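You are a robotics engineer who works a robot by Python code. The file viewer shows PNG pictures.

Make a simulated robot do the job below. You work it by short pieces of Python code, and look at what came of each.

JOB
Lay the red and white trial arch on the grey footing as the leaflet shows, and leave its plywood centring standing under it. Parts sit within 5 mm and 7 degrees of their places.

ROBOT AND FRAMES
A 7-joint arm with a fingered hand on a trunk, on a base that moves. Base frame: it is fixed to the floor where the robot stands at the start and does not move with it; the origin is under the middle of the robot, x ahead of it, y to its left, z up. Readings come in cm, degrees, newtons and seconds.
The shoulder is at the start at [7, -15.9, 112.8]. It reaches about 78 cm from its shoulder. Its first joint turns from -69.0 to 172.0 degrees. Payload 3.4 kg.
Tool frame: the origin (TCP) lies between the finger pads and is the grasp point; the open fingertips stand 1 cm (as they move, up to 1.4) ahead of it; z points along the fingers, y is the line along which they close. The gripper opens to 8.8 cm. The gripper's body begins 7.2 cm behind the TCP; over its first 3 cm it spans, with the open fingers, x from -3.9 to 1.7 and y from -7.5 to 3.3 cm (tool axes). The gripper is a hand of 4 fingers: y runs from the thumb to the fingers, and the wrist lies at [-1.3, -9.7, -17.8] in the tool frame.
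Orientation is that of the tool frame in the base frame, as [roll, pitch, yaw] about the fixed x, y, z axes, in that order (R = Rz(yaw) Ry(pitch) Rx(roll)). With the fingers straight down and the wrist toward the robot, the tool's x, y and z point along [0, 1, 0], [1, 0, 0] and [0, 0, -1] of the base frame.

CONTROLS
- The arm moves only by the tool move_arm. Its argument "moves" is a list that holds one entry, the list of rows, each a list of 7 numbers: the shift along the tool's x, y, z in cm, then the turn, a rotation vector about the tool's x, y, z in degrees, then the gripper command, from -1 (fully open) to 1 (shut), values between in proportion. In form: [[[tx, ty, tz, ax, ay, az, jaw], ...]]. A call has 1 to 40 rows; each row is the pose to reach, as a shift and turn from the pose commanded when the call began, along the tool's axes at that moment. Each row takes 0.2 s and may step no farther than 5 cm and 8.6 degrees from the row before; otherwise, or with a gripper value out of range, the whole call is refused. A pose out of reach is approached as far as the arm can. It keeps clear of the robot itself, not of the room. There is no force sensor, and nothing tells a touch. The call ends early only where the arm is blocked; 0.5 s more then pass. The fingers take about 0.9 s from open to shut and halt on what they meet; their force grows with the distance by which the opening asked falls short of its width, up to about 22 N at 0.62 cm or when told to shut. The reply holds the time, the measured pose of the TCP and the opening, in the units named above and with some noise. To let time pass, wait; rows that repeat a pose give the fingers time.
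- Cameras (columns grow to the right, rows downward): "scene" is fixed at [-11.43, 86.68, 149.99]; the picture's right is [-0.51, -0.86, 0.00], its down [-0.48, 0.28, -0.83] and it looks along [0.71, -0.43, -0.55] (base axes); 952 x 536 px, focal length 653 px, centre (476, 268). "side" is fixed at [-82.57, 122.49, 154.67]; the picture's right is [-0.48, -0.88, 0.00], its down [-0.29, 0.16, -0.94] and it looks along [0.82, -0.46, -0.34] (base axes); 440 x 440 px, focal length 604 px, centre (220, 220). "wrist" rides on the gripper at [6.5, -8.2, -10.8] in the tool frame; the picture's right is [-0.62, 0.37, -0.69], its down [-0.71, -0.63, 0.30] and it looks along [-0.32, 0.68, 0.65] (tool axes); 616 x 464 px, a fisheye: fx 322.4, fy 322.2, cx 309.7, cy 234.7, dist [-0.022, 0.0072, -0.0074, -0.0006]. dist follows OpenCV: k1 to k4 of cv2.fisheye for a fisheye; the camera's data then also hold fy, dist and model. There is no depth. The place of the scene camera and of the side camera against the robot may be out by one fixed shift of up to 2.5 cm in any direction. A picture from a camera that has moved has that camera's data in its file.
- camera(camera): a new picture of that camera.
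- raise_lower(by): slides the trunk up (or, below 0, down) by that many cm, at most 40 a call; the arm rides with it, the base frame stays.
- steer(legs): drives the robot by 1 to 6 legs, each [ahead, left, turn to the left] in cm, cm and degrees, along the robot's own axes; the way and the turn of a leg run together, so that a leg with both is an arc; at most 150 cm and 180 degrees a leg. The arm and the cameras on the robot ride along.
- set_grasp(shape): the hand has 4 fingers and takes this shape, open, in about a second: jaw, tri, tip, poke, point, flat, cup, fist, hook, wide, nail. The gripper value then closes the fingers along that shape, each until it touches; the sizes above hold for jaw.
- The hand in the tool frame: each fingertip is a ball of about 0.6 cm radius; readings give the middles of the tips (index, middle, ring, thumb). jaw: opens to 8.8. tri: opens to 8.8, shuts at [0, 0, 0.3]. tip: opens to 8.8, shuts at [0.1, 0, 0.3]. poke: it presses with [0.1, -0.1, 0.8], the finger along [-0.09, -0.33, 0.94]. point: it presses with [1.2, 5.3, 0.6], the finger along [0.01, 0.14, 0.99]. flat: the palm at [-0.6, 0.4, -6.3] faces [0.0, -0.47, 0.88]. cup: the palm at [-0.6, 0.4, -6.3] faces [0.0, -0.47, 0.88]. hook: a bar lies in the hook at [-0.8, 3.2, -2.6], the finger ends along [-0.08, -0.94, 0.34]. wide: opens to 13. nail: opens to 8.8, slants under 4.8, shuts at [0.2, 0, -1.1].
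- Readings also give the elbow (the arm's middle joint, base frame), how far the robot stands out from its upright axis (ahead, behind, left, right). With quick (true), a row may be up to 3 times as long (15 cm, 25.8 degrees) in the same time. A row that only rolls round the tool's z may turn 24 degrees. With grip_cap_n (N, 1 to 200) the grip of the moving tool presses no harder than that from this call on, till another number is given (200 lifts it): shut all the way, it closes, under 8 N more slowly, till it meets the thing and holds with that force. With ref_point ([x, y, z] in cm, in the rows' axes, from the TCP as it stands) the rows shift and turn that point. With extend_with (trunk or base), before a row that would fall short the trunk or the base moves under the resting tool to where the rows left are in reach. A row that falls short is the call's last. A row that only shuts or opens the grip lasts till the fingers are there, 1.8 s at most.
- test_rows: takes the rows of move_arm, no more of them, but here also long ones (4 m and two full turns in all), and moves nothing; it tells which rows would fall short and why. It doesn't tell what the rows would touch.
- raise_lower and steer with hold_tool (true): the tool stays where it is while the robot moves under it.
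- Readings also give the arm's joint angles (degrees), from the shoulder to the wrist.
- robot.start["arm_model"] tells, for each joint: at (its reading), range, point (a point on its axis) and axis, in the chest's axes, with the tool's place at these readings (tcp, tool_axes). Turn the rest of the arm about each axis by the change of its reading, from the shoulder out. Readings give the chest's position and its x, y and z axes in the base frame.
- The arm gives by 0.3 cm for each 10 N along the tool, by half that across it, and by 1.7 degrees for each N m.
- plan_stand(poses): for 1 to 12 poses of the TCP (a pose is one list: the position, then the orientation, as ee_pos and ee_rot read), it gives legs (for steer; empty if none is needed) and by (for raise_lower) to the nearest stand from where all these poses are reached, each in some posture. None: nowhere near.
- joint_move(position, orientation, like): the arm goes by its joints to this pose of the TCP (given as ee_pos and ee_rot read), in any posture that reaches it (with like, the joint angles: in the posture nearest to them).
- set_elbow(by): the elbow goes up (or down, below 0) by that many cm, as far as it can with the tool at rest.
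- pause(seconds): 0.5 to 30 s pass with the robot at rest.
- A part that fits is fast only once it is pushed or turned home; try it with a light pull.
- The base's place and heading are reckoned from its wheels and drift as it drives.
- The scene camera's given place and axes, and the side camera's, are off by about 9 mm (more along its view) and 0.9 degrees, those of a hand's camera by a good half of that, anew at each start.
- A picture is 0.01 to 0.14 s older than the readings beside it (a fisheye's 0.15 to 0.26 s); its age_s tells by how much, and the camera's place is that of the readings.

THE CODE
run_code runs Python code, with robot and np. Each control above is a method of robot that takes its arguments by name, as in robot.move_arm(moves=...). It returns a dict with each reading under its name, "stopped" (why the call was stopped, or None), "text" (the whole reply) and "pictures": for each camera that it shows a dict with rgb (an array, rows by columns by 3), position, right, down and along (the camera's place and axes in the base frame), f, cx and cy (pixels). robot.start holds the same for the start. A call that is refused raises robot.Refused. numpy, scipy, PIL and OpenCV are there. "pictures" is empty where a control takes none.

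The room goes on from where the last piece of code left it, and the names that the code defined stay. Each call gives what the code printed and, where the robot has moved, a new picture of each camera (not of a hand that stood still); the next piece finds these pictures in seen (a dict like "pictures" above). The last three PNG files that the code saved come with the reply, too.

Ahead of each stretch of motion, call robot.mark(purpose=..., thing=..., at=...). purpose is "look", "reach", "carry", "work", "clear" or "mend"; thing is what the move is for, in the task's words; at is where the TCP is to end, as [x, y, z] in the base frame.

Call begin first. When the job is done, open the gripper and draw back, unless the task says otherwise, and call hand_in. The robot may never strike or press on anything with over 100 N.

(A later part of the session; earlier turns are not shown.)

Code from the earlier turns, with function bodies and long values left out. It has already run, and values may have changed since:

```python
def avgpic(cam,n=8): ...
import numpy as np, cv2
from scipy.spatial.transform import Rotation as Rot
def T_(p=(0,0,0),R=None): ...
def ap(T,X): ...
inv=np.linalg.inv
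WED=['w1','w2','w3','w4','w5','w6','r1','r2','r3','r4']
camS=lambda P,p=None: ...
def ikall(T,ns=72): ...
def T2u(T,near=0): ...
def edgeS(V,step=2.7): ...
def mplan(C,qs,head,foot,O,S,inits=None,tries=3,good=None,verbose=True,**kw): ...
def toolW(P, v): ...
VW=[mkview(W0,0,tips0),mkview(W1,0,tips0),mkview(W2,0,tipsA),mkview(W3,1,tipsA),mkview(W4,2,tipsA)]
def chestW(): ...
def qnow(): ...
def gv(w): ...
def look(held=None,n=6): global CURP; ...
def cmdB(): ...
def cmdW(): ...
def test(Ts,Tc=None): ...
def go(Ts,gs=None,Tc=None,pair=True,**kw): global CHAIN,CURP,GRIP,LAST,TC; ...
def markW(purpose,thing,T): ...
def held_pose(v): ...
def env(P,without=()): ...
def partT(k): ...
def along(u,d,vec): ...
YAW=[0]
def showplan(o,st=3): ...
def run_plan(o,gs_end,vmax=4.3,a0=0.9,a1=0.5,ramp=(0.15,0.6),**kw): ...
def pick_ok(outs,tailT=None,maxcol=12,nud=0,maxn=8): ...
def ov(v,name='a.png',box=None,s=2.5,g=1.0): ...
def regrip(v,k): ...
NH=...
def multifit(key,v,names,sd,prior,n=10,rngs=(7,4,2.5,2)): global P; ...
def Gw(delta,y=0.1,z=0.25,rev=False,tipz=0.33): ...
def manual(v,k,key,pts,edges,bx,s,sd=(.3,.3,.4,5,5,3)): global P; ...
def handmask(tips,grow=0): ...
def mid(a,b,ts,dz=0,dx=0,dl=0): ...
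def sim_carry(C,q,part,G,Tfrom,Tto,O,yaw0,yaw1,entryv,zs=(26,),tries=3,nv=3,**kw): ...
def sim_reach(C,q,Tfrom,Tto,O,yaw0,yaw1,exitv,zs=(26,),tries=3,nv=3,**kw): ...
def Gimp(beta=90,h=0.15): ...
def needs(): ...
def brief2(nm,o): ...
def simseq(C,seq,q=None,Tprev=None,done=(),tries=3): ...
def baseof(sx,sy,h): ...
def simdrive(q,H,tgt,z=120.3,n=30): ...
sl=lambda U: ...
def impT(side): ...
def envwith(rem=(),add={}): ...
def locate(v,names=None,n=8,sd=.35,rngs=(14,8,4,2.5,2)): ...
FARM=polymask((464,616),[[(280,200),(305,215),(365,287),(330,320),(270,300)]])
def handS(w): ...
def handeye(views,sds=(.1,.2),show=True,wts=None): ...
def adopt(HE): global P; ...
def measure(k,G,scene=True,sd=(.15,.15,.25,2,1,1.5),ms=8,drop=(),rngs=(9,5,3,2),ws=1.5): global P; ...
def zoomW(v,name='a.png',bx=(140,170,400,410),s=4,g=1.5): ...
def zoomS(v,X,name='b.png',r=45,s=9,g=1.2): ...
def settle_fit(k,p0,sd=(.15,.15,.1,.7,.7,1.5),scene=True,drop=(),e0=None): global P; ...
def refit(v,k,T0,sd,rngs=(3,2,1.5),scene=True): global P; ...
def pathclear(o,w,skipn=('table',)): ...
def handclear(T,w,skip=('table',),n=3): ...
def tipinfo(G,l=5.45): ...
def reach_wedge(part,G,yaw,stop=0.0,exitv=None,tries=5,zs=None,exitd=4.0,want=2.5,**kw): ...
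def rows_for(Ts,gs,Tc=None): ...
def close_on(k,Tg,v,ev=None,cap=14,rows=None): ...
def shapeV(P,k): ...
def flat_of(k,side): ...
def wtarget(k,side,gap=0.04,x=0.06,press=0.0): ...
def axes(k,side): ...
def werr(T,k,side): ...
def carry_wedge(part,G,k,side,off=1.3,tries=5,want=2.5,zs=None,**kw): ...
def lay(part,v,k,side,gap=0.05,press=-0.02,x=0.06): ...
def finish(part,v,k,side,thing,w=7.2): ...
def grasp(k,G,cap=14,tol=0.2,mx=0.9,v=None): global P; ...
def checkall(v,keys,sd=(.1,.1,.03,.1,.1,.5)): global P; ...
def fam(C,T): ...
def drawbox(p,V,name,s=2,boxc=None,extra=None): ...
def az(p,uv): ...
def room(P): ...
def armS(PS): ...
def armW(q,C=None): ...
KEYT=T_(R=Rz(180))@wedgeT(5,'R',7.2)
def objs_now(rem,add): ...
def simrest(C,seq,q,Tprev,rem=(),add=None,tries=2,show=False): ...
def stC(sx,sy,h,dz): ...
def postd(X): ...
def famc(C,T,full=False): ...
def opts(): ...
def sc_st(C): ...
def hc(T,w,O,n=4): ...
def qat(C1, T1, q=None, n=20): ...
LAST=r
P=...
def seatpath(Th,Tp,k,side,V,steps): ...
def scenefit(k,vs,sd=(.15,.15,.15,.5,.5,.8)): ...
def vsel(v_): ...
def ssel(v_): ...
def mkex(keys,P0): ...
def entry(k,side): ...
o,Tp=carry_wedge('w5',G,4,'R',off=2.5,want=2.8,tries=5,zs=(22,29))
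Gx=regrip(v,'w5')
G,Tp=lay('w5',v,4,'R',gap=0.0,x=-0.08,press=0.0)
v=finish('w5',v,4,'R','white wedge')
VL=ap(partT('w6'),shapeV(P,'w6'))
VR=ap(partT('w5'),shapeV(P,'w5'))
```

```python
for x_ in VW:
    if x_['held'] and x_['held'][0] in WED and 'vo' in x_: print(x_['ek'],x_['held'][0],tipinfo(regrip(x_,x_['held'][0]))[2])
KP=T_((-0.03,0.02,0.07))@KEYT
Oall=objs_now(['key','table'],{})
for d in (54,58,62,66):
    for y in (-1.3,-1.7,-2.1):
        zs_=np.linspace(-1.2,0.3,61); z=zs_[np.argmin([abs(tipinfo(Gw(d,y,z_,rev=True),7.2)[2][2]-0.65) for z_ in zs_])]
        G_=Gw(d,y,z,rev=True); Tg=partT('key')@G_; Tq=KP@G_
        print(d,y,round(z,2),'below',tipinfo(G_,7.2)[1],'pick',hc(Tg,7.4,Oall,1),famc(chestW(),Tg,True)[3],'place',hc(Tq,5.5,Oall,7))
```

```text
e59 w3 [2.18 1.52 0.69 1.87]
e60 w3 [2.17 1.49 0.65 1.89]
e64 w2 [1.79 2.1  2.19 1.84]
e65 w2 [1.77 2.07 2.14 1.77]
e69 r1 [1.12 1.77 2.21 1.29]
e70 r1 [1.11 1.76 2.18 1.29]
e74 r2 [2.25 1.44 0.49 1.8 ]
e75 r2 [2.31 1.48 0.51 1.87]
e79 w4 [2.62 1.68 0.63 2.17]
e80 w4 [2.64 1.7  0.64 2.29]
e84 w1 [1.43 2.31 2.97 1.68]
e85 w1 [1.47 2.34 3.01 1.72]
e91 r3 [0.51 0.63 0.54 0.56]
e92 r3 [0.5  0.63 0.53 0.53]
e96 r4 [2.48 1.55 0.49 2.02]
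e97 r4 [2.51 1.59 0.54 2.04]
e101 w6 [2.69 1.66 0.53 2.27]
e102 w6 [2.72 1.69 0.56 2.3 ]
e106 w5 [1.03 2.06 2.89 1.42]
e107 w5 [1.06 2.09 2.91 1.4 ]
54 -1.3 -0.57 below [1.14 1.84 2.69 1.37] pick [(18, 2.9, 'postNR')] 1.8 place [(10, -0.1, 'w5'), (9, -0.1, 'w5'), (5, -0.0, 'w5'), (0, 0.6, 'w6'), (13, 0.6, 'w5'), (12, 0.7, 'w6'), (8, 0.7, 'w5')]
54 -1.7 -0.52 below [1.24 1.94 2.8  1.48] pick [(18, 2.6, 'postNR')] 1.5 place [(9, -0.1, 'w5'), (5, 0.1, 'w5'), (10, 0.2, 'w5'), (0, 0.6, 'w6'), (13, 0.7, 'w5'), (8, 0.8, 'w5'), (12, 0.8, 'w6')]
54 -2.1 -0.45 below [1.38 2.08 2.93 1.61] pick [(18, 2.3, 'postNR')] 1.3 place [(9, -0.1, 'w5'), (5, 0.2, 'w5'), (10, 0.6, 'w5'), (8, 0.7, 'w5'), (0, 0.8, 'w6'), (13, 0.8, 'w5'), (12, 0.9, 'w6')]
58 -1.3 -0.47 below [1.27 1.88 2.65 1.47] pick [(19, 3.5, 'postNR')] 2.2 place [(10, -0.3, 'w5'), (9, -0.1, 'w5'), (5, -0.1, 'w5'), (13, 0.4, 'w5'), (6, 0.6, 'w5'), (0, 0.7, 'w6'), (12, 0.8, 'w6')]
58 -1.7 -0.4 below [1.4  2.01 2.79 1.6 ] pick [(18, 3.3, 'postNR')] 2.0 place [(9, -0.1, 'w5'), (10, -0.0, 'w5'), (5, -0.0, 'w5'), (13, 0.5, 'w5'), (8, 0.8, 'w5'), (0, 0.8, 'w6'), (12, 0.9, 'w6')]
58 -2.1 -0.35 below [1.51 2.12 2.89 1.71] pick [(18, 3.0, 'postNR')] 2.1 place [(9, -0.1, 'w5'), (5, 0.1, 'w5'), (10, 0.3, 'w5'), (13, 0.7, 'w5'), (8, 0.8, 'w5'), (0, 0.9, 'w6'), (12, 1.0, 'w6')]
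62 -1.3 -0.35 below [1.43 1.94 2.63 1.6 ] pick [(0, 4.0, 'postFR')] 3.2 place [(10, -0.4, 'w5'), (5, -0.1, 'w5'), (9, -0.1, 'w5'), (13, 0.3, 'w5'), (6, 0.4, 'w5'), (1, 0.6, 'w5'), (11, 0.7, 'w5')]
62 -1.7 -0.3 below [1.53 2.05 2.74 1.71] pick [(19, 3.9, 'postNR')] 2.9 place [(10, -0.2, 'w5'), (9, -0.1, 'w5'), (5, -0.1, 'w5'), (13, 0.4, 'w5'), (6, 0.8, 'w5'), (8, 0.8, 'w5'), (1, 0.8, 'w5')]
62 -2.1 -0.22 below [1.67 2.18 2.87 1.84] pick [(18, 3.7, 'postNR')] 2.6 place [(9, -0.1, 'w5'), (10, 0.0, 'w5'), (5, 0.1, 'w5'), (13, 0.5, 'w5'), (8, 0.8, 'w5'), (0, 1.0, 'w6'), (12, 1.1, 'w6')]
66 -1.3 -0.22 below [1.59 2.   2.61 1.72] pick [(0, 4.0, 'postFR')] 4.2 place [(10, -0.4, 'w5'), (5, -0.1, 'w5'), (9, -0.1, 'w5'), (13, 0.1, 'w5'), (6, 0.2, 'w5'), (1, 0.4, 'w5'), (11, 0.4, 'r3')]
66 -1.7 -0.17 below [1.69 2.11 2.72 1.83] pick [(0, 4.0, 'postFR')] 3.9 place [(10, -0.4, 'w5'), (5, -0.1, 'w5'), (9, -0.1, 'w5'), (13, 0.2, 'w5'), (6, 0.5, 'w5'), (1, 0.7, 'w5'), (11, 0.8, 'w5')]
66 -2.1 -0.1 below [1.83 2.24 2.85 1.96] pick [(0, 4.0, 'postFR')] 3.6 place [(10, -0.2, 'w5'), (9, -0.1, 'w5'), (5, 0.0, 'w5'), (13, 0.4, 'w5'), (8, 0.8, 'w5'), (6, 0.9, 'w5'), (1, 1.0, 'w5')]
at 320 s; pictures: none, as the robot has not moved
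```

```python
GK=Gw(60,-1.9,-0.33,rev=True); print(tipinfo(GK,7.2)); Tg=partT('key')@GK; print(T2u(Tg),T2u(KP@GK))
YAW[0]=T2u(cmdW())[4]; a=T2u(cmdW(),YAW[0]); b=T2u(Tg,-180); ev=np.array([0.0,0.45,1.]); exv=(0,0.2,1)
head=[a,along(a,2.8,exv),along(a,6.3,exv)]; foot=[along(b,6.2,ev),along(b,3.0,ev),b]; ts=np.arange(1,4)/4
ini=[mid(head[-1],foot[0],ts,dz=z,dx=dx,dl=dl) for z in (28,22) for dx,dl in ((0,0),(7,10),(3,-10))]
mplan(chestW(),qnow(),head,foot,env(P),handS(7.5),inits=ini,tries=6,gens=26,want=3.0,skip=(2.5,4.5),verbose=False)
for x in mplan.all: brief2('key',x); x['terms']['arm_']=x['terms']['arm']; x['terms']['arm']=0
o=pick_ok([x for x in mplan.all if x['qtail'][5]>0 and x['qtail'][4]>-30],Tg,nud=3)
if o is not None: showplan(o,3); print(np.round(o['da'],1)); print(pathclear(o,7.3))
```

```text
(array([-2.35, -1.1 , -0.02, -1.92]), array([1.52, 2.08, 2.81, 1.7 ]), array([2.62, 1.7 , 0.66, 2.31]))
[-13.6  -50.91  -0.03 111.82 179.94  -0.  ] [-0.03  0.06 24.95 30.    0.   -0.  ]
key       cost-L  100 L 127 col 0.0 arm 2.0 body 11.4 margin 13 maxdq 4 [147  66 -25  78 145  84 -24] yaw -180
key       cost-L  100 L 128 col 0.0 arm 2.0 body 11.6 margin 13 maxdq 4 [147  66 -25  78 145  84 -24] yaw -180
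key       cost-L  101 L 127 col 0.0 arm 2.0 body 11.4 margin 13 maxdq 4 [147  66 -25  78 145  84 -24] yaw -180
key       cost-L  102 L 127 col 0.0 arm 2.0 body 11.8 margin 13 maxdq 4 [147  66 -25  78 145  84 -24] yaw -180
key       cost-L  102 L 127 col 0.0 arm 2.0 body 11.9 margin 13 maxdq 4 [147  66 -25  78 145  84 -24] yaw -180
key       cost-L  103 L 126 col 0.0 arm 2.0 body 11.9 margin 13 maxdq 4 [147  66 -25  78 145  84 -24] yaw -180
cost 227 L 127 {'col': 0.0, 'arm': 0, 'body': 0.0, 'err': 0.0, 'lim': 10.1, 'end': 6.8, 'jv': 8.8, 'bend': 9.9, 'lean': 0.0, 'arm_': 51.5} margin 13 arm 2.0 body 11.4 qend [147  66 -25  78 145  84 -24]
[  0.   -2.9  22.  126.6   0.2  -2.1] 0.6 [ 126    7   57   85   88   96 -109]
[ -0.1  -2.6  28.4 125.3  -2.7  -1.8] 2.6 [ 132    5   57   79   94   99 -115]
[ -0.6  -6.   28.9 121.8 -13.8  -1.1] 3.9 [ 137    7   52   82  101  100 -106]
[ -0.8  -9.4  27.4 120.  -25.3  -1. ] 3.6 [139   9  45  85 107  99 -98]
[ -1.  -12.8  25.5 118.7 -36.6  -1. ] 3.4 [141  11  38  87 112  98 -90]
[ -1.2 -16.2  23.5 117.6 -47.9  -1.1] 3.6 [141  12  32  89 117  97 -83]
[ -1.6 -19.5  21.3 116.7 -59.2  -1.1] 3.3 [142  15  26  91 121  95 -76]
[ -2.4 -22.8  19.1 115.8 -70.5  -1. ] 3.7 [141  17  20  93 124  94 -69]
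[ -3.4 -25.9  16.9 114.9 -81.8  -0.7] 4.0 [141  21  15  95 126  92 -61]
[ -4.8 -29.   14.7 114.1 -93.   -0.2] 4.0 [141  25  10  97 129  90 -54]
[  -6.4  -31.9   12.4  113.4 -104.2    0.3] 4.0 [141  29   5  99 131  88 -47]
[  -7.9  -34.8   10.4  112.8 -115.7    0.8] 4.0 [142  33   0 100 133  86 -42]
[  -9.4  -37.6    8.7  112.3 -127.4    1. ] 4.0 [142  38  -5  99 135  85 -37]
[ -10.6  -40.3    7.5  111.9 -139.5    1.1] 4.0 [144  42 -11  97 138  84 -33]
[ -11.7  -42.8    6.7  111.8 -151.9    0.9] 4.0 [147  47 -17  95 142  84 -30]
[ -12.5  -45.2    6.4  111.8 -164.4    0.5] 4.0 [152  51 -24  92 146  84 -27]
[ -13.4  -47.8    5.6  111.8 -176.8    0.1] 2.9 [156  55 -32  88 149  84 -24]
[ -13.6  -50.9   -0.   111.8 -180.1    0. ] 0.5 [147  66 -25  78 145  84 -24]
[ -13.6  -50.9   -0.   111.8 -180.1    0. ] 0.5 [147  66 -25  78 145  84 -24]
[6.  6.  6.  6.  6.  6.  6.  6.  6.  6.  6.  6.  6.  6.  6.  6.  6.  6.  6.  6.  6.  6.  6.  6.  6.  6.  6.  6.  6.  6.  6.  6.  6.  6.  6.  6.  6.
 6.  6.  6.  6.  6.  6.  6.  6.  6.  6.  6.  5.3 3.8 2.9 2. ]
[(0.5, 'w5', 13), (0.6, 'w5', 12), (1.4, 'w5', 0), (2.6, 'w5', 0), (3.4, 'w5', 0), (3.9, 'w5', 0), (3.8, 'r3', 0), (4.0, 'r3', 12), (3.8, 'r3', 12), (3.6, 'w5', 12), (3.5, 'w5', 12), (3.6, 'r3', 12), (3.4, 'w1', 12), (3.3, 'r3', 12), (3.3, 'r3', 12), (3.6, 'r3', 12), (3.7, 'w5', 20), (3.4, 'w5', 20), (3.3, 'w5', 20), (3.1, 'r3', 20), (3.4, 'w5', 20), (3.7, 'w5', 20), (4.0, '', 0), (4.0, '', 0), (4.0, '', 0), (4.0, '', 0), (4.0, '', 0), (4.0, '', 0), (4.0, '', 0), (4.0, '', 0), (4.0, '', 0), (4.0, '', 0), (4.0, '', 0), (4.0, '', 0), (4.0, '', 0), (4.0, '', 0), (4.0, '', 0), (4.0, '', 0), (4.0, '', 0), (4.0, '', 0), (4.0, '', 0), (4.0, '', 0), (4.0, '', 0), (4.0, '', 0), (4.0, '', 0), (4.0, 'key', 0), (3.7, 'key', 0), (3.3, 'key', 0), (2.9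, 'key', 0), (1.9, 'key', 0), (0.8, 'key', 12), (0.5, 'key', 2)]
at 320 s; pictures: scene, wrist, side
```

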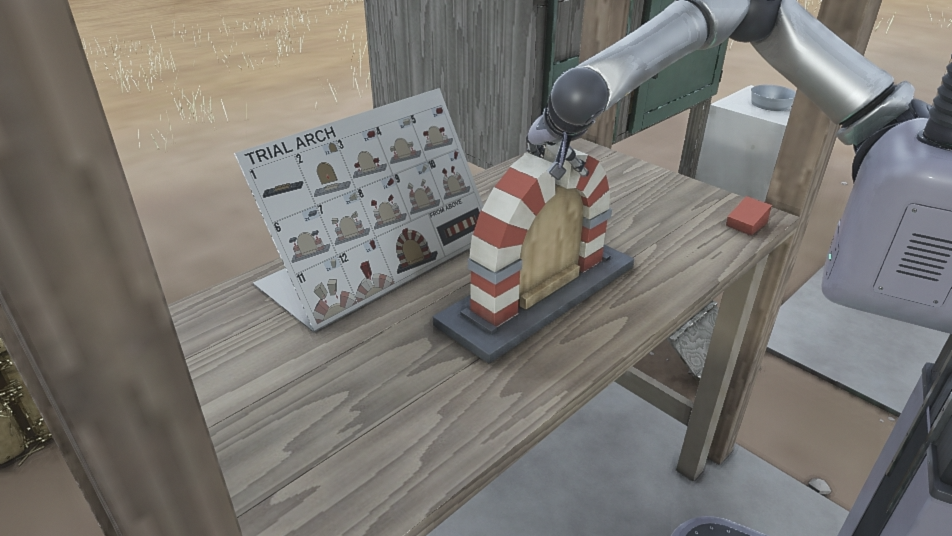

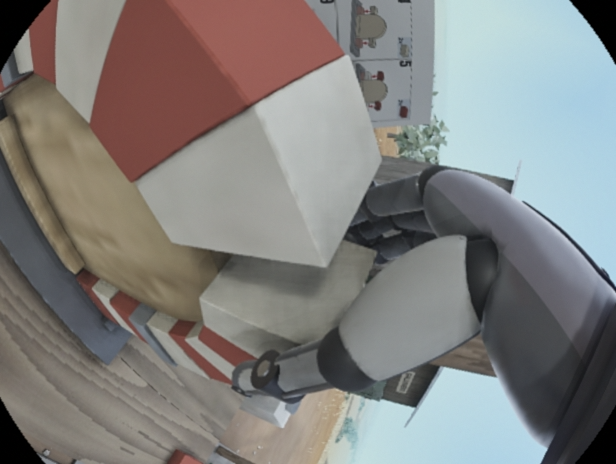

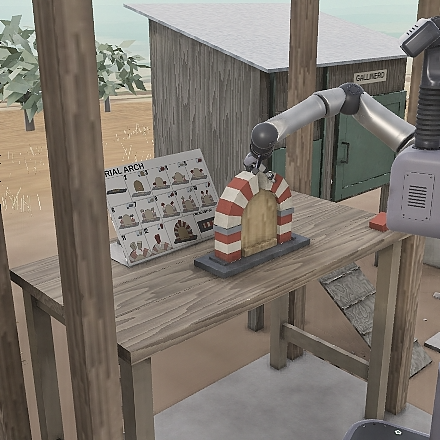

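```python
AM=robot.start['arm_model']
def joints_W(q,C=None):
    C=chestW() if C is None else C; M=np.eye(4); pts=[]; axs=[]
    for p_,a_,q0,qq in zip(AM['point'],AM['axis'],AM['at'],q):
        p_=np.array(p_,float); a_=np.array(a_,float); a_/=np.linalg.norm(a_); pts.append(ap(C@M,p_[None])[0]); axs.append((C@M)[:3,:3]@a_)
        M=M@T_(p_)@T_(R=Rot.from_rotvec(a_*np.radians(qq-q0)).as_matrix())@T_(-p_)
    return np.array(pts),np.array(axs),ap(C@M,np.array(AM['tcp'])[None])[0]
def foregap(q):
    pts,axs,tcp=joints_W(q); X=pts[5]-np.linspace(0,27,55)[:,None]*axs[4]; d=postd(X); return round(float(d.min())-3.7,1),np.round(X[d.argmin()],1),round(float(postd(pts[3]))-5,1)
print(foregap(o['qend']),joints_W(o['qend'])[2])
for d in (60,63):
    G_=Gw(d,-1.9,-0.3,rev=True); Q,E=ikall(inv(chestW())@partT('key')@G_,90)
    for q in Q:
        if q[5]>0 and 100<q[0]<170 and q[4]>100 and q[1]<90: print(d,np.int32(q),foregap(q))
# forearm radius check in the scene picture
pts,axs,_=joints_W(qnow()); X=pts[5]-np.array([0,6,12,18])[:,None]*axs[4]
drawbox(camS(P,avgpic('scene',3)),(-15.7,-64.6),'a.png',s=3,boxc=(500,0,900,230),extra=(np.vstack([X,pts[3]]),[3.7]*4+[5]))
```

```text
(1.9, array([-10.2, -54.9,  24. ]), 6.7) [-13.6  -50.92  -0.03]
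60 [125  45 -36  78 178  76 -46] (4.6, array([ -5.3, -54.8,  19.8]), 13.2)
60 [127  48 -34  78 174  77 -44] (4.4, array([ -5.8, -54.5,  20.6]), 12.4)
60 [130  50 -33  78 171  77 -41] (4.2, array([ -6.4, -54.3,  21.4]), 11.5)
60 [132  52 -31  78 167  77 -39] (4.0, array([ -7. , -54.1,  22.2]), 10.7)
60 [134  54 -30  78 163  78 -36] (3.7, array([ -7.7, -54. ,  23. ]), 9.8)
60 [136  56 -29  78 160  79 -34] (3.3, array([ -8.2, -54.1,  23.4]), 9.1)
60 [139  59 -28  78 156  80 -32] (3.0, array([ -8.7, -54.2,  23.7]), 8.4)
60 [141  61 -27  78 153  81 -29] (2.7, array([ -9.2, -54.4,  24. ]), 7.7)
60 [144  63 -26  78 149  82 -27] (2.4, array([ -9.8, -54.5,  24.2]), 7.2)
60 [146  65 -25  78 146  83 -25] (2.0, array([-10.1, -54.8,  24. ]), 6.8)
60 [149  68 -25  78 142  85 -23] (1.8, array([-10.3, -55. ,  23.8]), 6.5)
60 [152  70 -25  78 139  86 -21] (1.5, array([-10.6, -55.2,  23.6]), 6.3)
60 [156  72 -25  78 136  88 -19] (1.2, array([-10.9, -55.4,  23.4]), 6.2)
60 [160  75 -26  78 133  90 -17] (1.0, array([-11.1, -55.6,  23.1]), 6.1)
60 [165  77 -28  78 130  91 -16] (0.8, array([-11. , -55.8,  22.5]), 6.2)
63 [126  44 -36  80 177  74 -44] (5.2, array([ -4.9, -54.4,  19.3]), 13.8)
63 [128  46 -34  80 173  74 -41] (5.1, array([ -5.4, -54.1,  20.1]), 12.9)
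63 [130  48 -33  80 169  74 -38] (4.9, array([ -6.1, -53.6,  21.4]), 12.0)
63 [133  50 -32  80 166  75 -36] (4.6, array([ -6.7, -53.5,  22.2]), 11.1)
63 [135  53 -31  80 162  76 -33] (4.4, array([ -7.4, -53.4,  23. ]), 10.2)
63 [137  55 -29  80 158  77 -31] (4.1, array([ -8.1, -53.3,  23.7]), 9.4)
63 [140  57 -28  80 155  78 -29] (3.7, array([ -8.6, -53.5,  24. ]), 8.7)
63 [142  60 -27  80 151  79 -26] (3.4, array([ -9.2, -53.6,  24.3]), 8.0)
63 [145  62 -27  80 148  80 -24] (3.1, array([ -9.8, -53.8,  24.6]), 7.5)
63 [147  64 -26  80 144  81 -22] (2.7, array([-10. , -54.1,  24.4]), 7.0)
63 [150  67 -26  80 141  83 -20] (2.4, array([-10.3, -54.3,  24.2]), 6.6)
63 [153  69 -26  80 138  84 -18] (2.2, array([-10.6, -54.6,  24. ]), 6.4)
63 [157  71 -26  80 134  86 -16] (1.9, array([-10.8, -54.8,  23.7]), 6.2)
63 [161  74 -27  80 131  88 -14] (1.7, array([-11.1, -55. ,  23.5]), 6.2)
63 [166  76 -29  80 128  90 -13] (1.5, array([-11.3, -55.2,  23.2]), 6.3)
at 320 s; pictures: a.png
```

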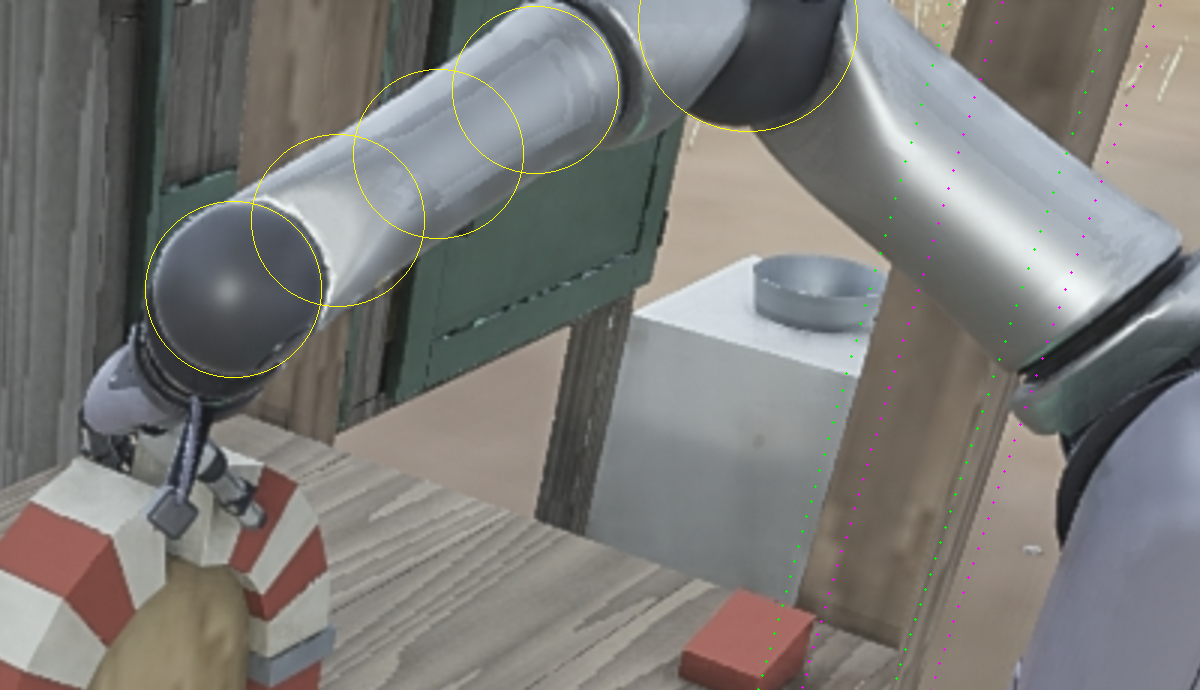

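```python
GK=Gw(62,-1.95,-0.28,rev=True); print(tipinfo(GK,7.2)); Tg=partT('key')@GK
b=T2u(Tg,-180); foot=[along(b,6.2,ev),along(b,3.0,ev),b]
ini=[mid(head[-1],foot[0],ts,dz=z,dx=dx,dl=dl) for z in (28,22) for dx,dl in ((0,0),(7,10),(3,-10))]
mplan(chestW(),qnow(),head,foot,env(P),handS(7.5),inits=ini,tries=5,gens=26,want=3.2,skip=(2.5,4.5),verbose=False)
for x in mplan.all: brief2('key',x); x['terms']['arm']=0
o=pick_ok([x for x in mplan.all if x['qtail'][5]>0 and x['qtail'][4]>-30],Tg,nud=3)
pc=pathclear(o,7.3); print([c[0] for c in pc],[foregap(q)[0] for q in o['Q'][-8:]])
assert min(c[0] for c in pc[3:-4])>2.2 and min(foregap(q)[0] for q in o['Q'])>2
markW('reach','keystone',Tg); run_plan(o,gv(7.4),vmax=4.3,a1=0.4)
print(foregap(qnow()))
v=look(); sc=locate(v); print('e',P[v['ek']],sc[:4]); Tn=toolW(P,v); print('trim',Tg[:3,3]-Tn[:3,3],tipinfo(inv(partT('key'))@Tn,7.2)); ov(v,'b.png',s=2,g=1.2)
```

```text
(array([-2.41, -1.13, -0.02, -1.96]), array([1.59, 2.11, 2.8 , 1.76]), array([2.57, 1.69, 0.67, 2.27]))
key       cost-L   74 L 127 col 0.0 arm 2.5 body 11.8 margin 13 maxdq 4 [147  65 -26  79 145  82 -23] yaw -180
key       cost-L   74 L 127 col 0.0 arm 2.5 body 11.8 margin 13 maxdq 4 [147  65 -26  79 145  82 -23] yaw -180
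key       cost-L   75 L 127 col 0.0 arm 2.5 body 11.6 margin 13 maxdq 4 [147  65 -26  79 145  82 -23] yaw -180
key       cost-L   76 L 127 col 0.0 arm 2.5 body 12.1 margin 13 maxdq 4 [147  65 -26  79 145  82 -23] yaw -180
key       cost-L   76 L 127 col 0.2 arm 2.5 body 11.3 margin 13 maxdq 4 [147  65 -26  79 145  82 -23] yaw -180
cost 201 L 127 {'col': 0.0, 'arm': 0, 'body': 0.0, 'err': 0.0, 'lim': 9.9, 'end': 6.5, 'jv': 8.6, 'bend': 10.0, 'lean': 0.0} margin 13 arm 2.5 body 11.8 qend [147  65 -26  79 145  82 -23]
[0.5, 0.6, 1.4, 2.6, 3.5, 3.9, 3.8, 3.6, 3.5, 3.3, 3.5, 3.4, 3.3, 3.3, 3.5, 3.9, 3.5, 3.3, 3.3, 3.3, 3.6, 4.0, 4.0, 4.0, 4.0, 4.0, 4.0, 4.0, 4.0, 4.0, 4.0, 4.0, 4.0, 4.0, 4.0, 4.0, 4.0, 4.0, 4.0, 4.0, 4.0, 4.0, 4.0, 4.0, 4.0, 4.0, 4.0, 3.6, 2.9, 1.9, 0.8, 0.5] [10.4, 9.5, 8.3, 7.1, 5.7, 4.3, 3.4, 2.4]
t 328.3 rows 34 W [ -13.52  -51.07    0.07  109.7  -179.77    0.19] w 7.39 q [153.3, 70.3, -24.9, 79.8, 137.7, 86.1, -18.7] dq [ 4  4  1  0 -6  2  3] err [ 0.1  -0.07 -0.08] [-0.27  0.11 -0.2 ] stopped None
(1.9, array([-10.6, -54.8,  23.9]), 6.2)
e [-0.01 -0.24  0.01  0.01  0.27  0.  ] [77, 77, 77, 77]
trim [ 0.1   0.28 -0.09] (array([-2.72, -1.45, -0.34, -2.24]), array([1.71, 2.22, 2.92, 1.83]), array([2.54, 1.66, 0.65, 2.27]))
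at 328 s; pictures: scene, wrist, side, b.png
```

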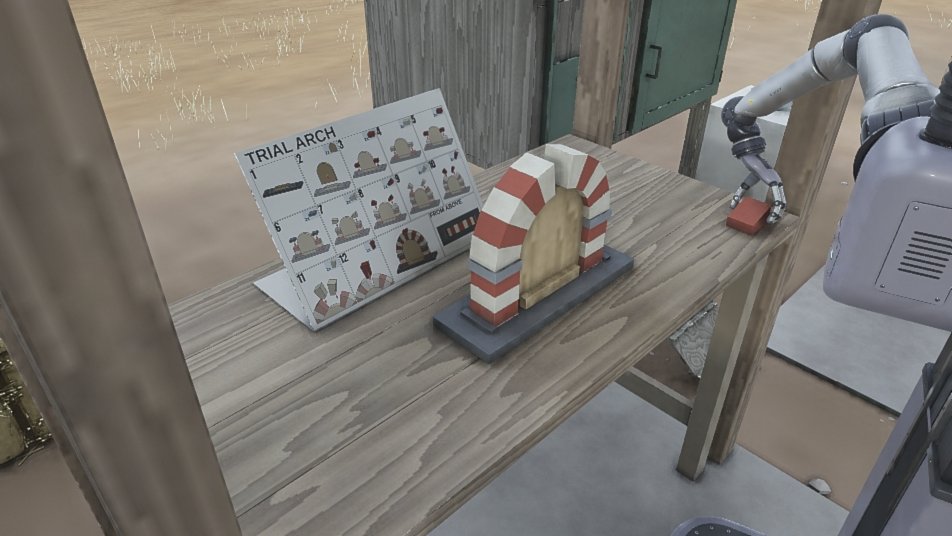

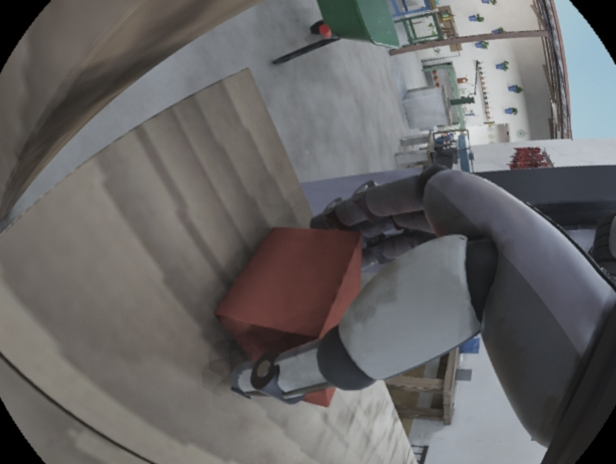

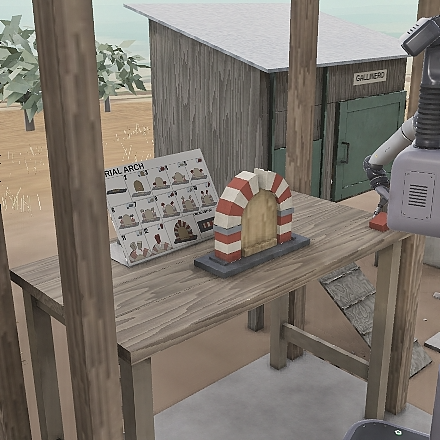

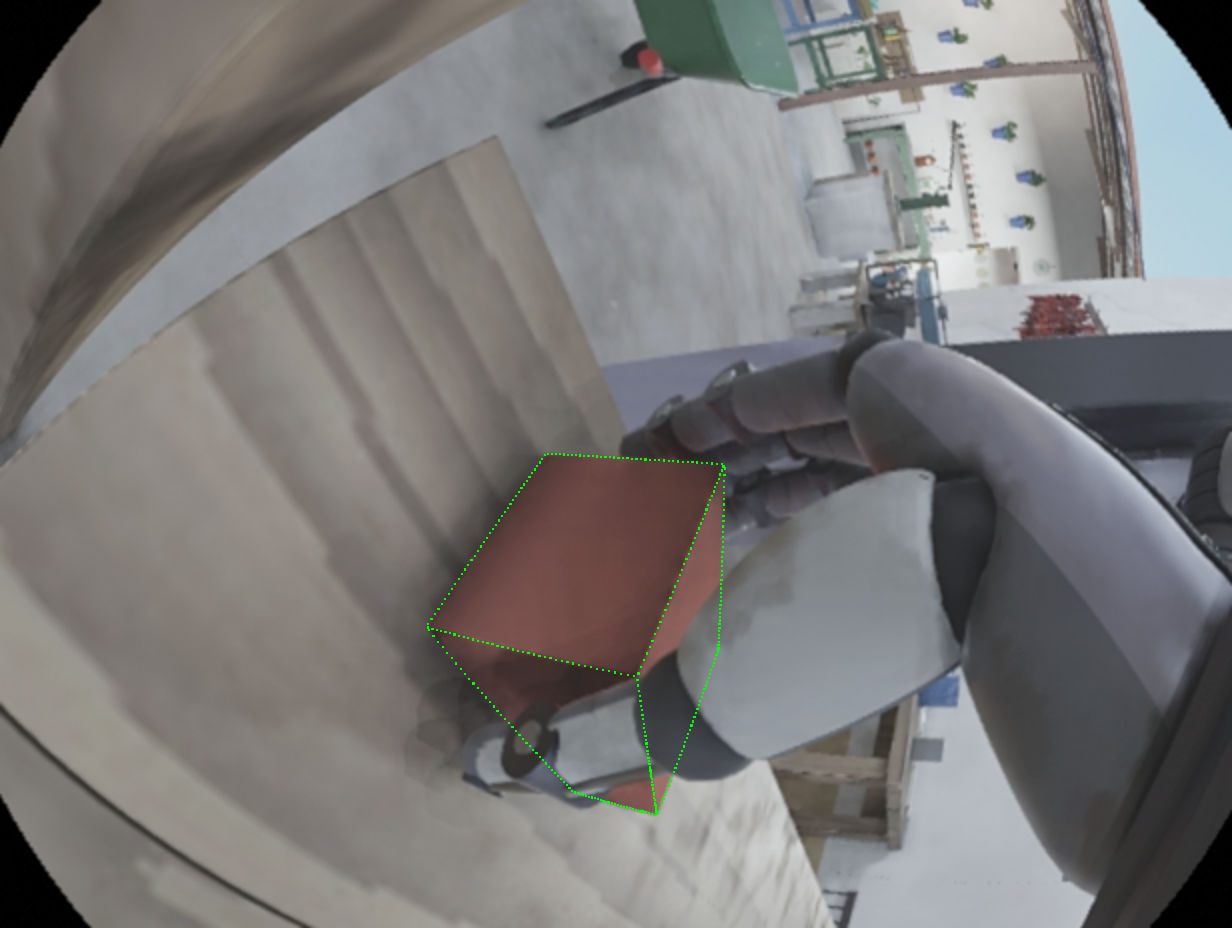

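```python
G=grasp('key',Gw(62,-1.95,-0.33,rev=True),tol=0.15,cap=18,v=v)
def carry_key(G,off,tries=6,want=3.0):
    a=T2u(cmdW(),YAW[0]); b=T2u(T_((0,0,off))@KP@G); S_=np.vstack([handS(5.5),edgeS(ap(inv(G),shapeV(P,'key')))])
    head=[a,along(a,2,(0.03,0.3,1)),along(a,4.5,(0.1,0.5,1))]; foot=[along(b,2.6,(0.1,-1,0.55)),b]; ts=np.arange(1,4)/4
    ini=[mid(head[-1],foot[0],ts,dz=z,dx=dx,dl=dl) for z in (18,26) for dx,dl in ((0,0),(7,10),(3,-12))]
    mplan(chestW(),qnow(),head,foot,env(P,['key']),S_,inits=ini,tries=tries,gens=26,want=want,skip=(1.5,0.5),tail=np.array([T2u(KP@G)]),verbose=False)
    for x in mplan.all: brief2('key',x); x['terms']['arm']=0
    return pick_ok([x for x in mplan.all if x['qtail'][5]>0 and x['qtail'][4]>-30],KP@G,nud=3,maxcol=20)
o=carry_key(G,7.6)
if o is not None: showplan(o,3); print(np.round(o['d'],1),np.round(o['da'],1),[foregap(q)[0] for q in o['Q'][:6]])
```

```text
trim [ 0.1   0.28 -0.14]
t 330.5 rows 2 W [ -13.52  -50.82   -0.01  109.6  -179.79    0.19] w 4.71 q [152.9, 70.5, -24.0, 80.0, 137.5, 86.1, -18.2] dq [ 1  1  0  0 -1  0  1] err [-0.13 -0.07  0.04] [ 0.2   0.27 -0.06] stopped None
held: slip [-0.12  0.13  0.07  0.13 -0.19 -0.25] [94, 94, 94, 94, 94, 80, 73, 51] tips [[0.49, 3.02, 0.33], [-0.98, 2.97, 0.29], [-2.34, 3.12, 0.06], [-0.01, -3.16, 0.31]] w 4.71
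tips y/below/above [-2.28 -1.01  0.1  -1.83] [1.6  2.12 2.81 1.75] [2.52 1.64 0.62 2.24]
key       cost-L   97 L 136 col 0.0 arm 2.3 body 11.4 margin 13 maxdq 23 [118  59  61 124  36  30 -35] yaw 0
key       cost-L   98 L 135 col 0.0 arm 2.3 body 11.8 margin 14 maxdq 24 [120  58  60 124  35  29 -34] yaw 0
key       cost-L   98 L 135 col 0.0 arm 2.3 body 11.4 margin 13 maxdq 24 [120  58  60 124  35  29 -34] yaw 0
key       cost-L   98 L 135 col 0.0 arm 2.3 body 12.4 margin 13 maxdq 24 [119  58  60 124  36  30 -35] yaw 0
key       cost-L   98 L 135 col 0.0 arm 2.3 body 11.3 margin 13 maxdq 24 [120  58  60 124  35  29 -34] yaw 0
key       cost-L   98 L 137 col 0.1 arm 2.3 body 12.1 margin 14 maxdq 25 [127  55  51 124  31  27 -25] yaw 0
cost 233 L 136 {'col': 0.0, 'arm': 0, 'body': 0.0, 'err': 0.0, 'lim': 8.0, 'end': 1.4, 'jv': 40.3, 'bend': 5.2, 'lean': 0.0} margin 14 arm 2.3 body 11.4 qend [118  59  61 124  36  30 -35]
[ -13.5  -50.7   -0.1  109.8 -180.     0. ] -0.2 [151  70 -23  79 138  85 -18]
[ -12.4  -46.9    4.4  108.6 -174.6    0.7] 4.0 [152  58 -24  88 143  85 -17]
[ -10.9  -43.     5.3  106.  -163.3    2.2] 4.0 [145  52 -13  92 140  85 -15]
[  -9.5  -39.2    6.1  103.3 -151.8    3.7] 4.0 [139  45  -4  95 138  85 -15]
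[  -8.3  -35.5    7.3  100.6 -140.3    4.5] 4.0 [137  37   1  98 135  84 -15]
[  -7.4  -31.8    9.1   97.9 -128.8    4.6] 4.0 [138  31   7 102 132  84 -15]
[  -6.7  -28.3   11.4   95.3 -117.4    3.9] 4.0 [140  25  12 105 129  84 -16]
[  -6.3  -24.8   14.1   92.6 -106.3    2.7] 4.0 [144  21  17 108 127  84 -19]
[ -6.  -21.5  17.1  89.9 -95.2   1.1] 4.0 [148  19  22 111 124  84 -22]
[ -5.7 -18.5  20.2  86.6 -84.1  -0.2] 3.5 [152  18  28 113 121  84 -26]
[ -5.2 -15.7  23.3  82.9 -73.   -1.3] 3.0 [155  21  34 114 116  85 -31]
[ -4.7 -13.3  26.5  78.5 -61.9  -2.2] 4.0 [156  25  41 114 110  85 -36]
[ -4.  -11.2  29.7  73.4 -50.9  -2.7] 4.0 [155  31  48 115 103  85 -42]
[ -3.3  -9.3  32.3  67.1 -39.9  -3. ] 4.0 [153  37  55 116  96  83 -49]
[ -2.5  -7.5  34.1  59.3 -29.3  -2.8] 4.0 [150  44  60 118  89  76 -53]
[ -1.6  -5.8  34.7  50.2 -19.4  -2.1] 4.0 [147  51  61 120  83  65 -56]
[ -0.7  -4.2  34.3  40.  -10.5  -1.1] 4.0 [142  57  61 122  75  50 -57]
[ 0.1 -1.8 33.3 30.2 -2.  -0.1] 3.1 [134  59  61 121  66  34 -55]
[ 0.1 -0.  32.5 28.2 -0.2  0.1] 2.3 [131  57  61 120  60  31 -50]
[-0.2  2.3  3.7  4.   4.   4.   4.   4.   4.   4.   4.   4.   4.   4.   4.   4.   4.   4.   4.   4.   4.   4.   4.   4.   4.   4.   4.   3.5  3.1
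  3.1  3.   3.   3.4  4.   4.   4.   4.   4.   4.   4.   4.   4.   4.   4.   4.   4.   4.   4.   4.   3.9  3.4  3.1  2.3] [2.3 3.2 5.  6.  6.  6.  6.  6.  6.  6.  6.  6.  6.  6.  6.  6.  6.  6.  6.  6.  6.  6.  6.  6.  6.  6.  6.  6.  6.  6.  6.  6.  6.  6.  6.  6.  6.
 6.  6.  6.  6.  6.  6.  6.  6.  6.  6.  6.  6.  6.  6.  6.  6.  6. ] [2.1, 3.0, 4.7, 6.5, 7.8, 8.9]
at 330 s; pictures: scene, wrist, side, b.png, a.png
```

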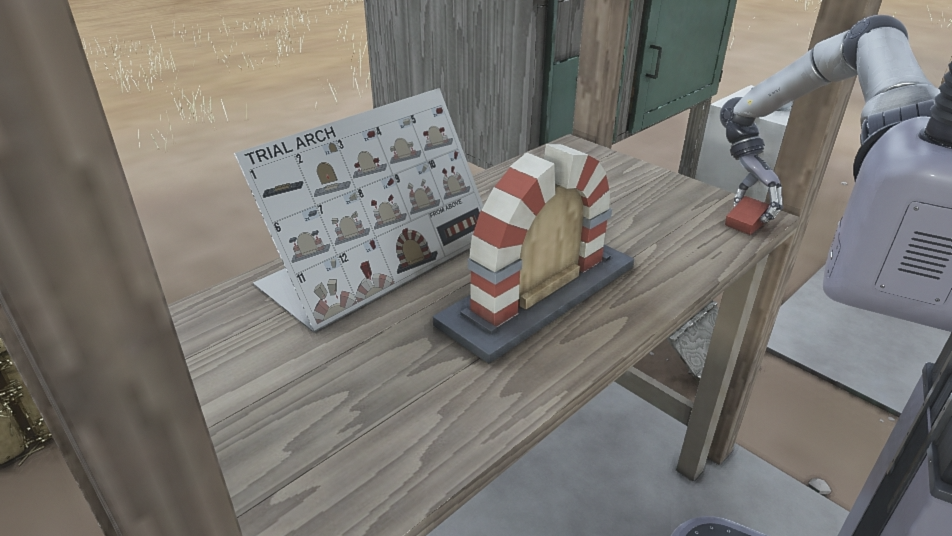

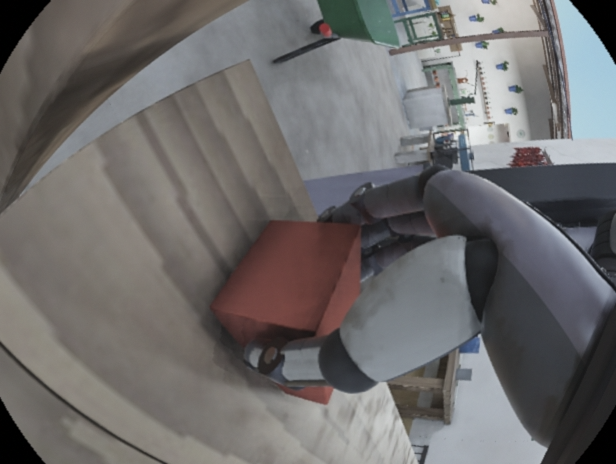

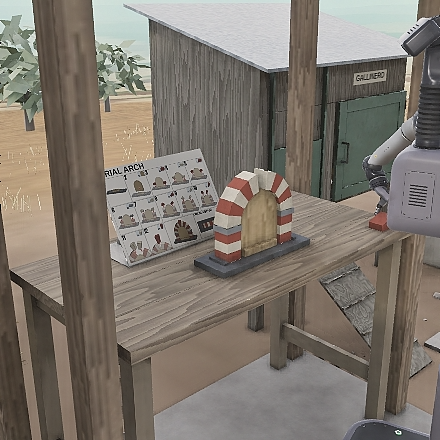

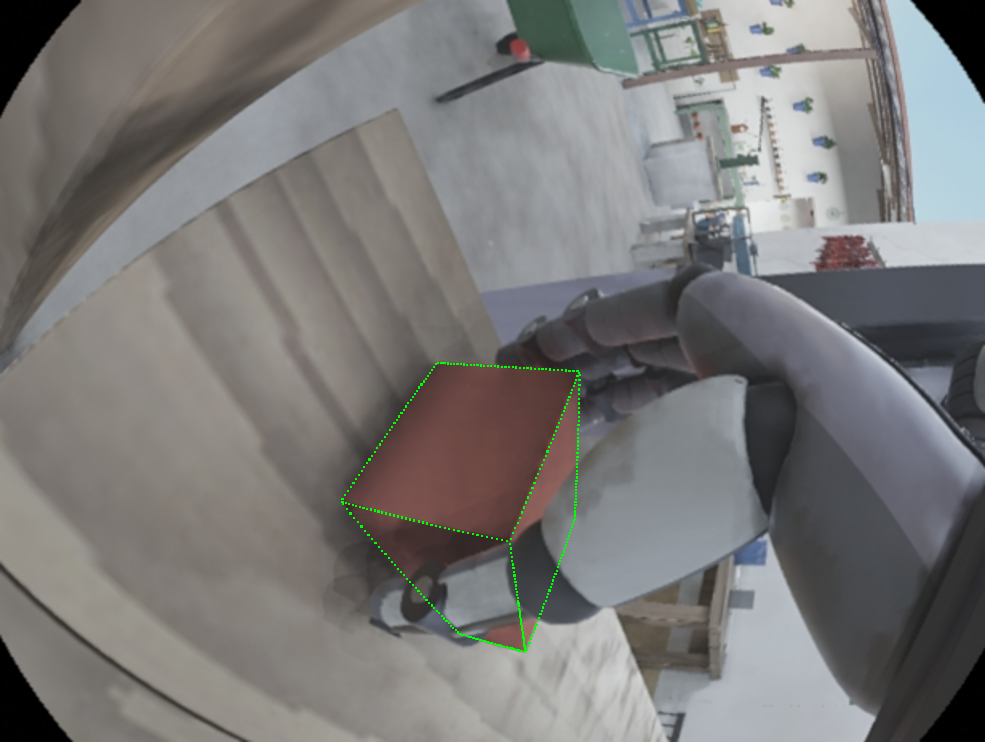

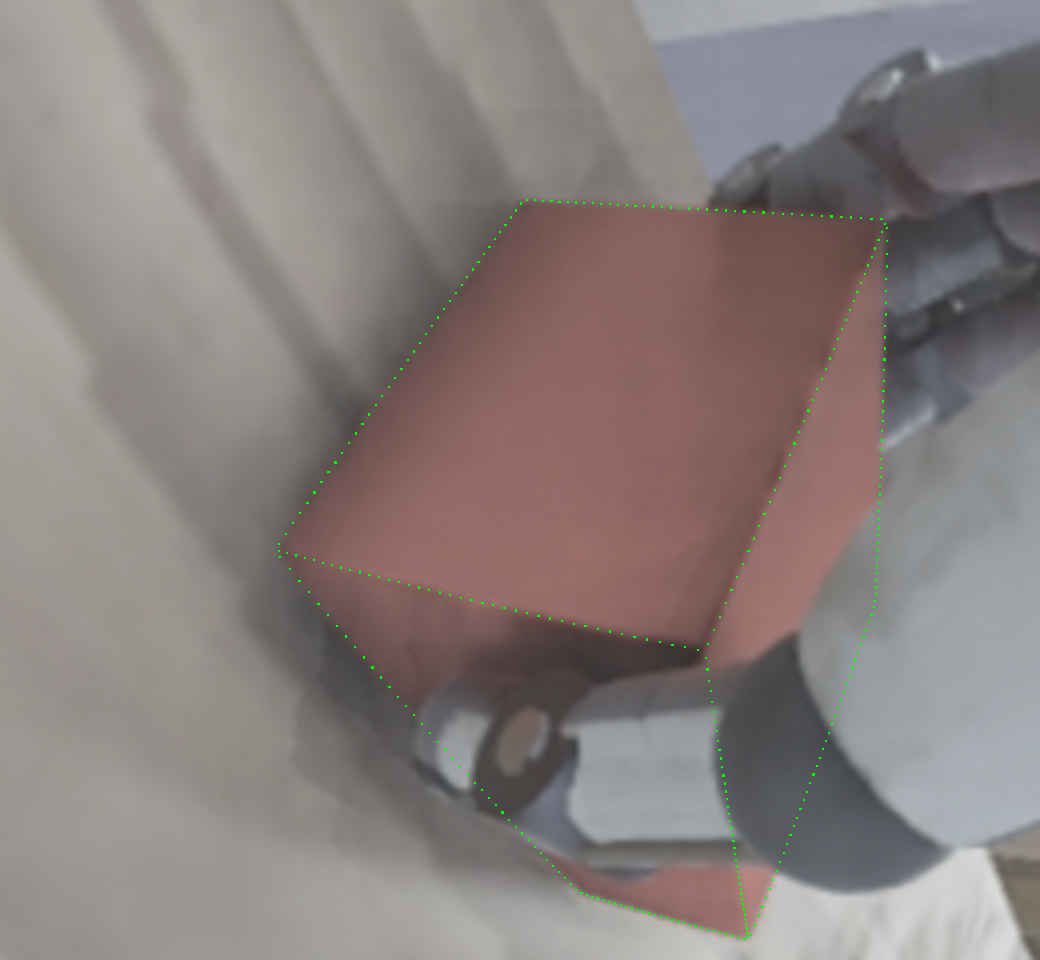

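```python
Tc=cmdW(); lift=[T_(np.array(d))@Tc for d in ((0,0.08,0.3),(0.03,0.35,1.2),(0.15,0.95,2.6),(0.4,1.8,3.9),(0.65,2.5,4.7),(0.75,2.8,5.0))]
assert test(lift).startswith('every')
markW('carry','keystone',KP@G); go(lift)
NH[0]+=1; hk='h%d'%NH[0]; P[hk]=np.zeros(6); v=look(('key',hk,G)); vh=dict(v,mask=v['mask']&~FARM); vh.pop('ek')
sc=multifit(hk,vh,['key'],[.15,.15,.2,4,1,1.3],lambda Q:Q[hk]*0.5/np.array([.3,.3,.4,8,1.5,2.0]),n=10); print(P[hk],sc,LAST['fingertips'],LAST['gripper_width'])
G1=regrip(v,'key'); print(tipinfo(G1,7.2)); zoomW(v)
```

```text
t 332.2 rows 6 W [ -12.69  -47.95    4.96  109.65 -179.85    0.34] w 4.66 q [161.0, 62.6, -28.5, 87.6, 142.6, 87.5, -14.5] dq [ 4  3  0  0 -5  2  4] err [ 0.04 -0.02 -0.08] [-0.36  0.16 -0.05] stopped None
[-0.06 -0.01  0.15  3.28 -0.35  0.31] [119, 119, 119, 119, 119, 119, 119, 107, 87, 37] [[0.49, 3.02, 0.33], [-0.98, 3.04, 0.38], [-2.34, 3.12, 0.06], [-0.01, -3.16, 0.31]] 4.66
(array([-2.28, -1.05,  0.01, -1.81]), array([1.59, 2.19, 2.96, 1.81]), array([2.53, 1.58, 0.51, 2.18]))
at 332 s; pictures: scene, wrist, side, a.png
```

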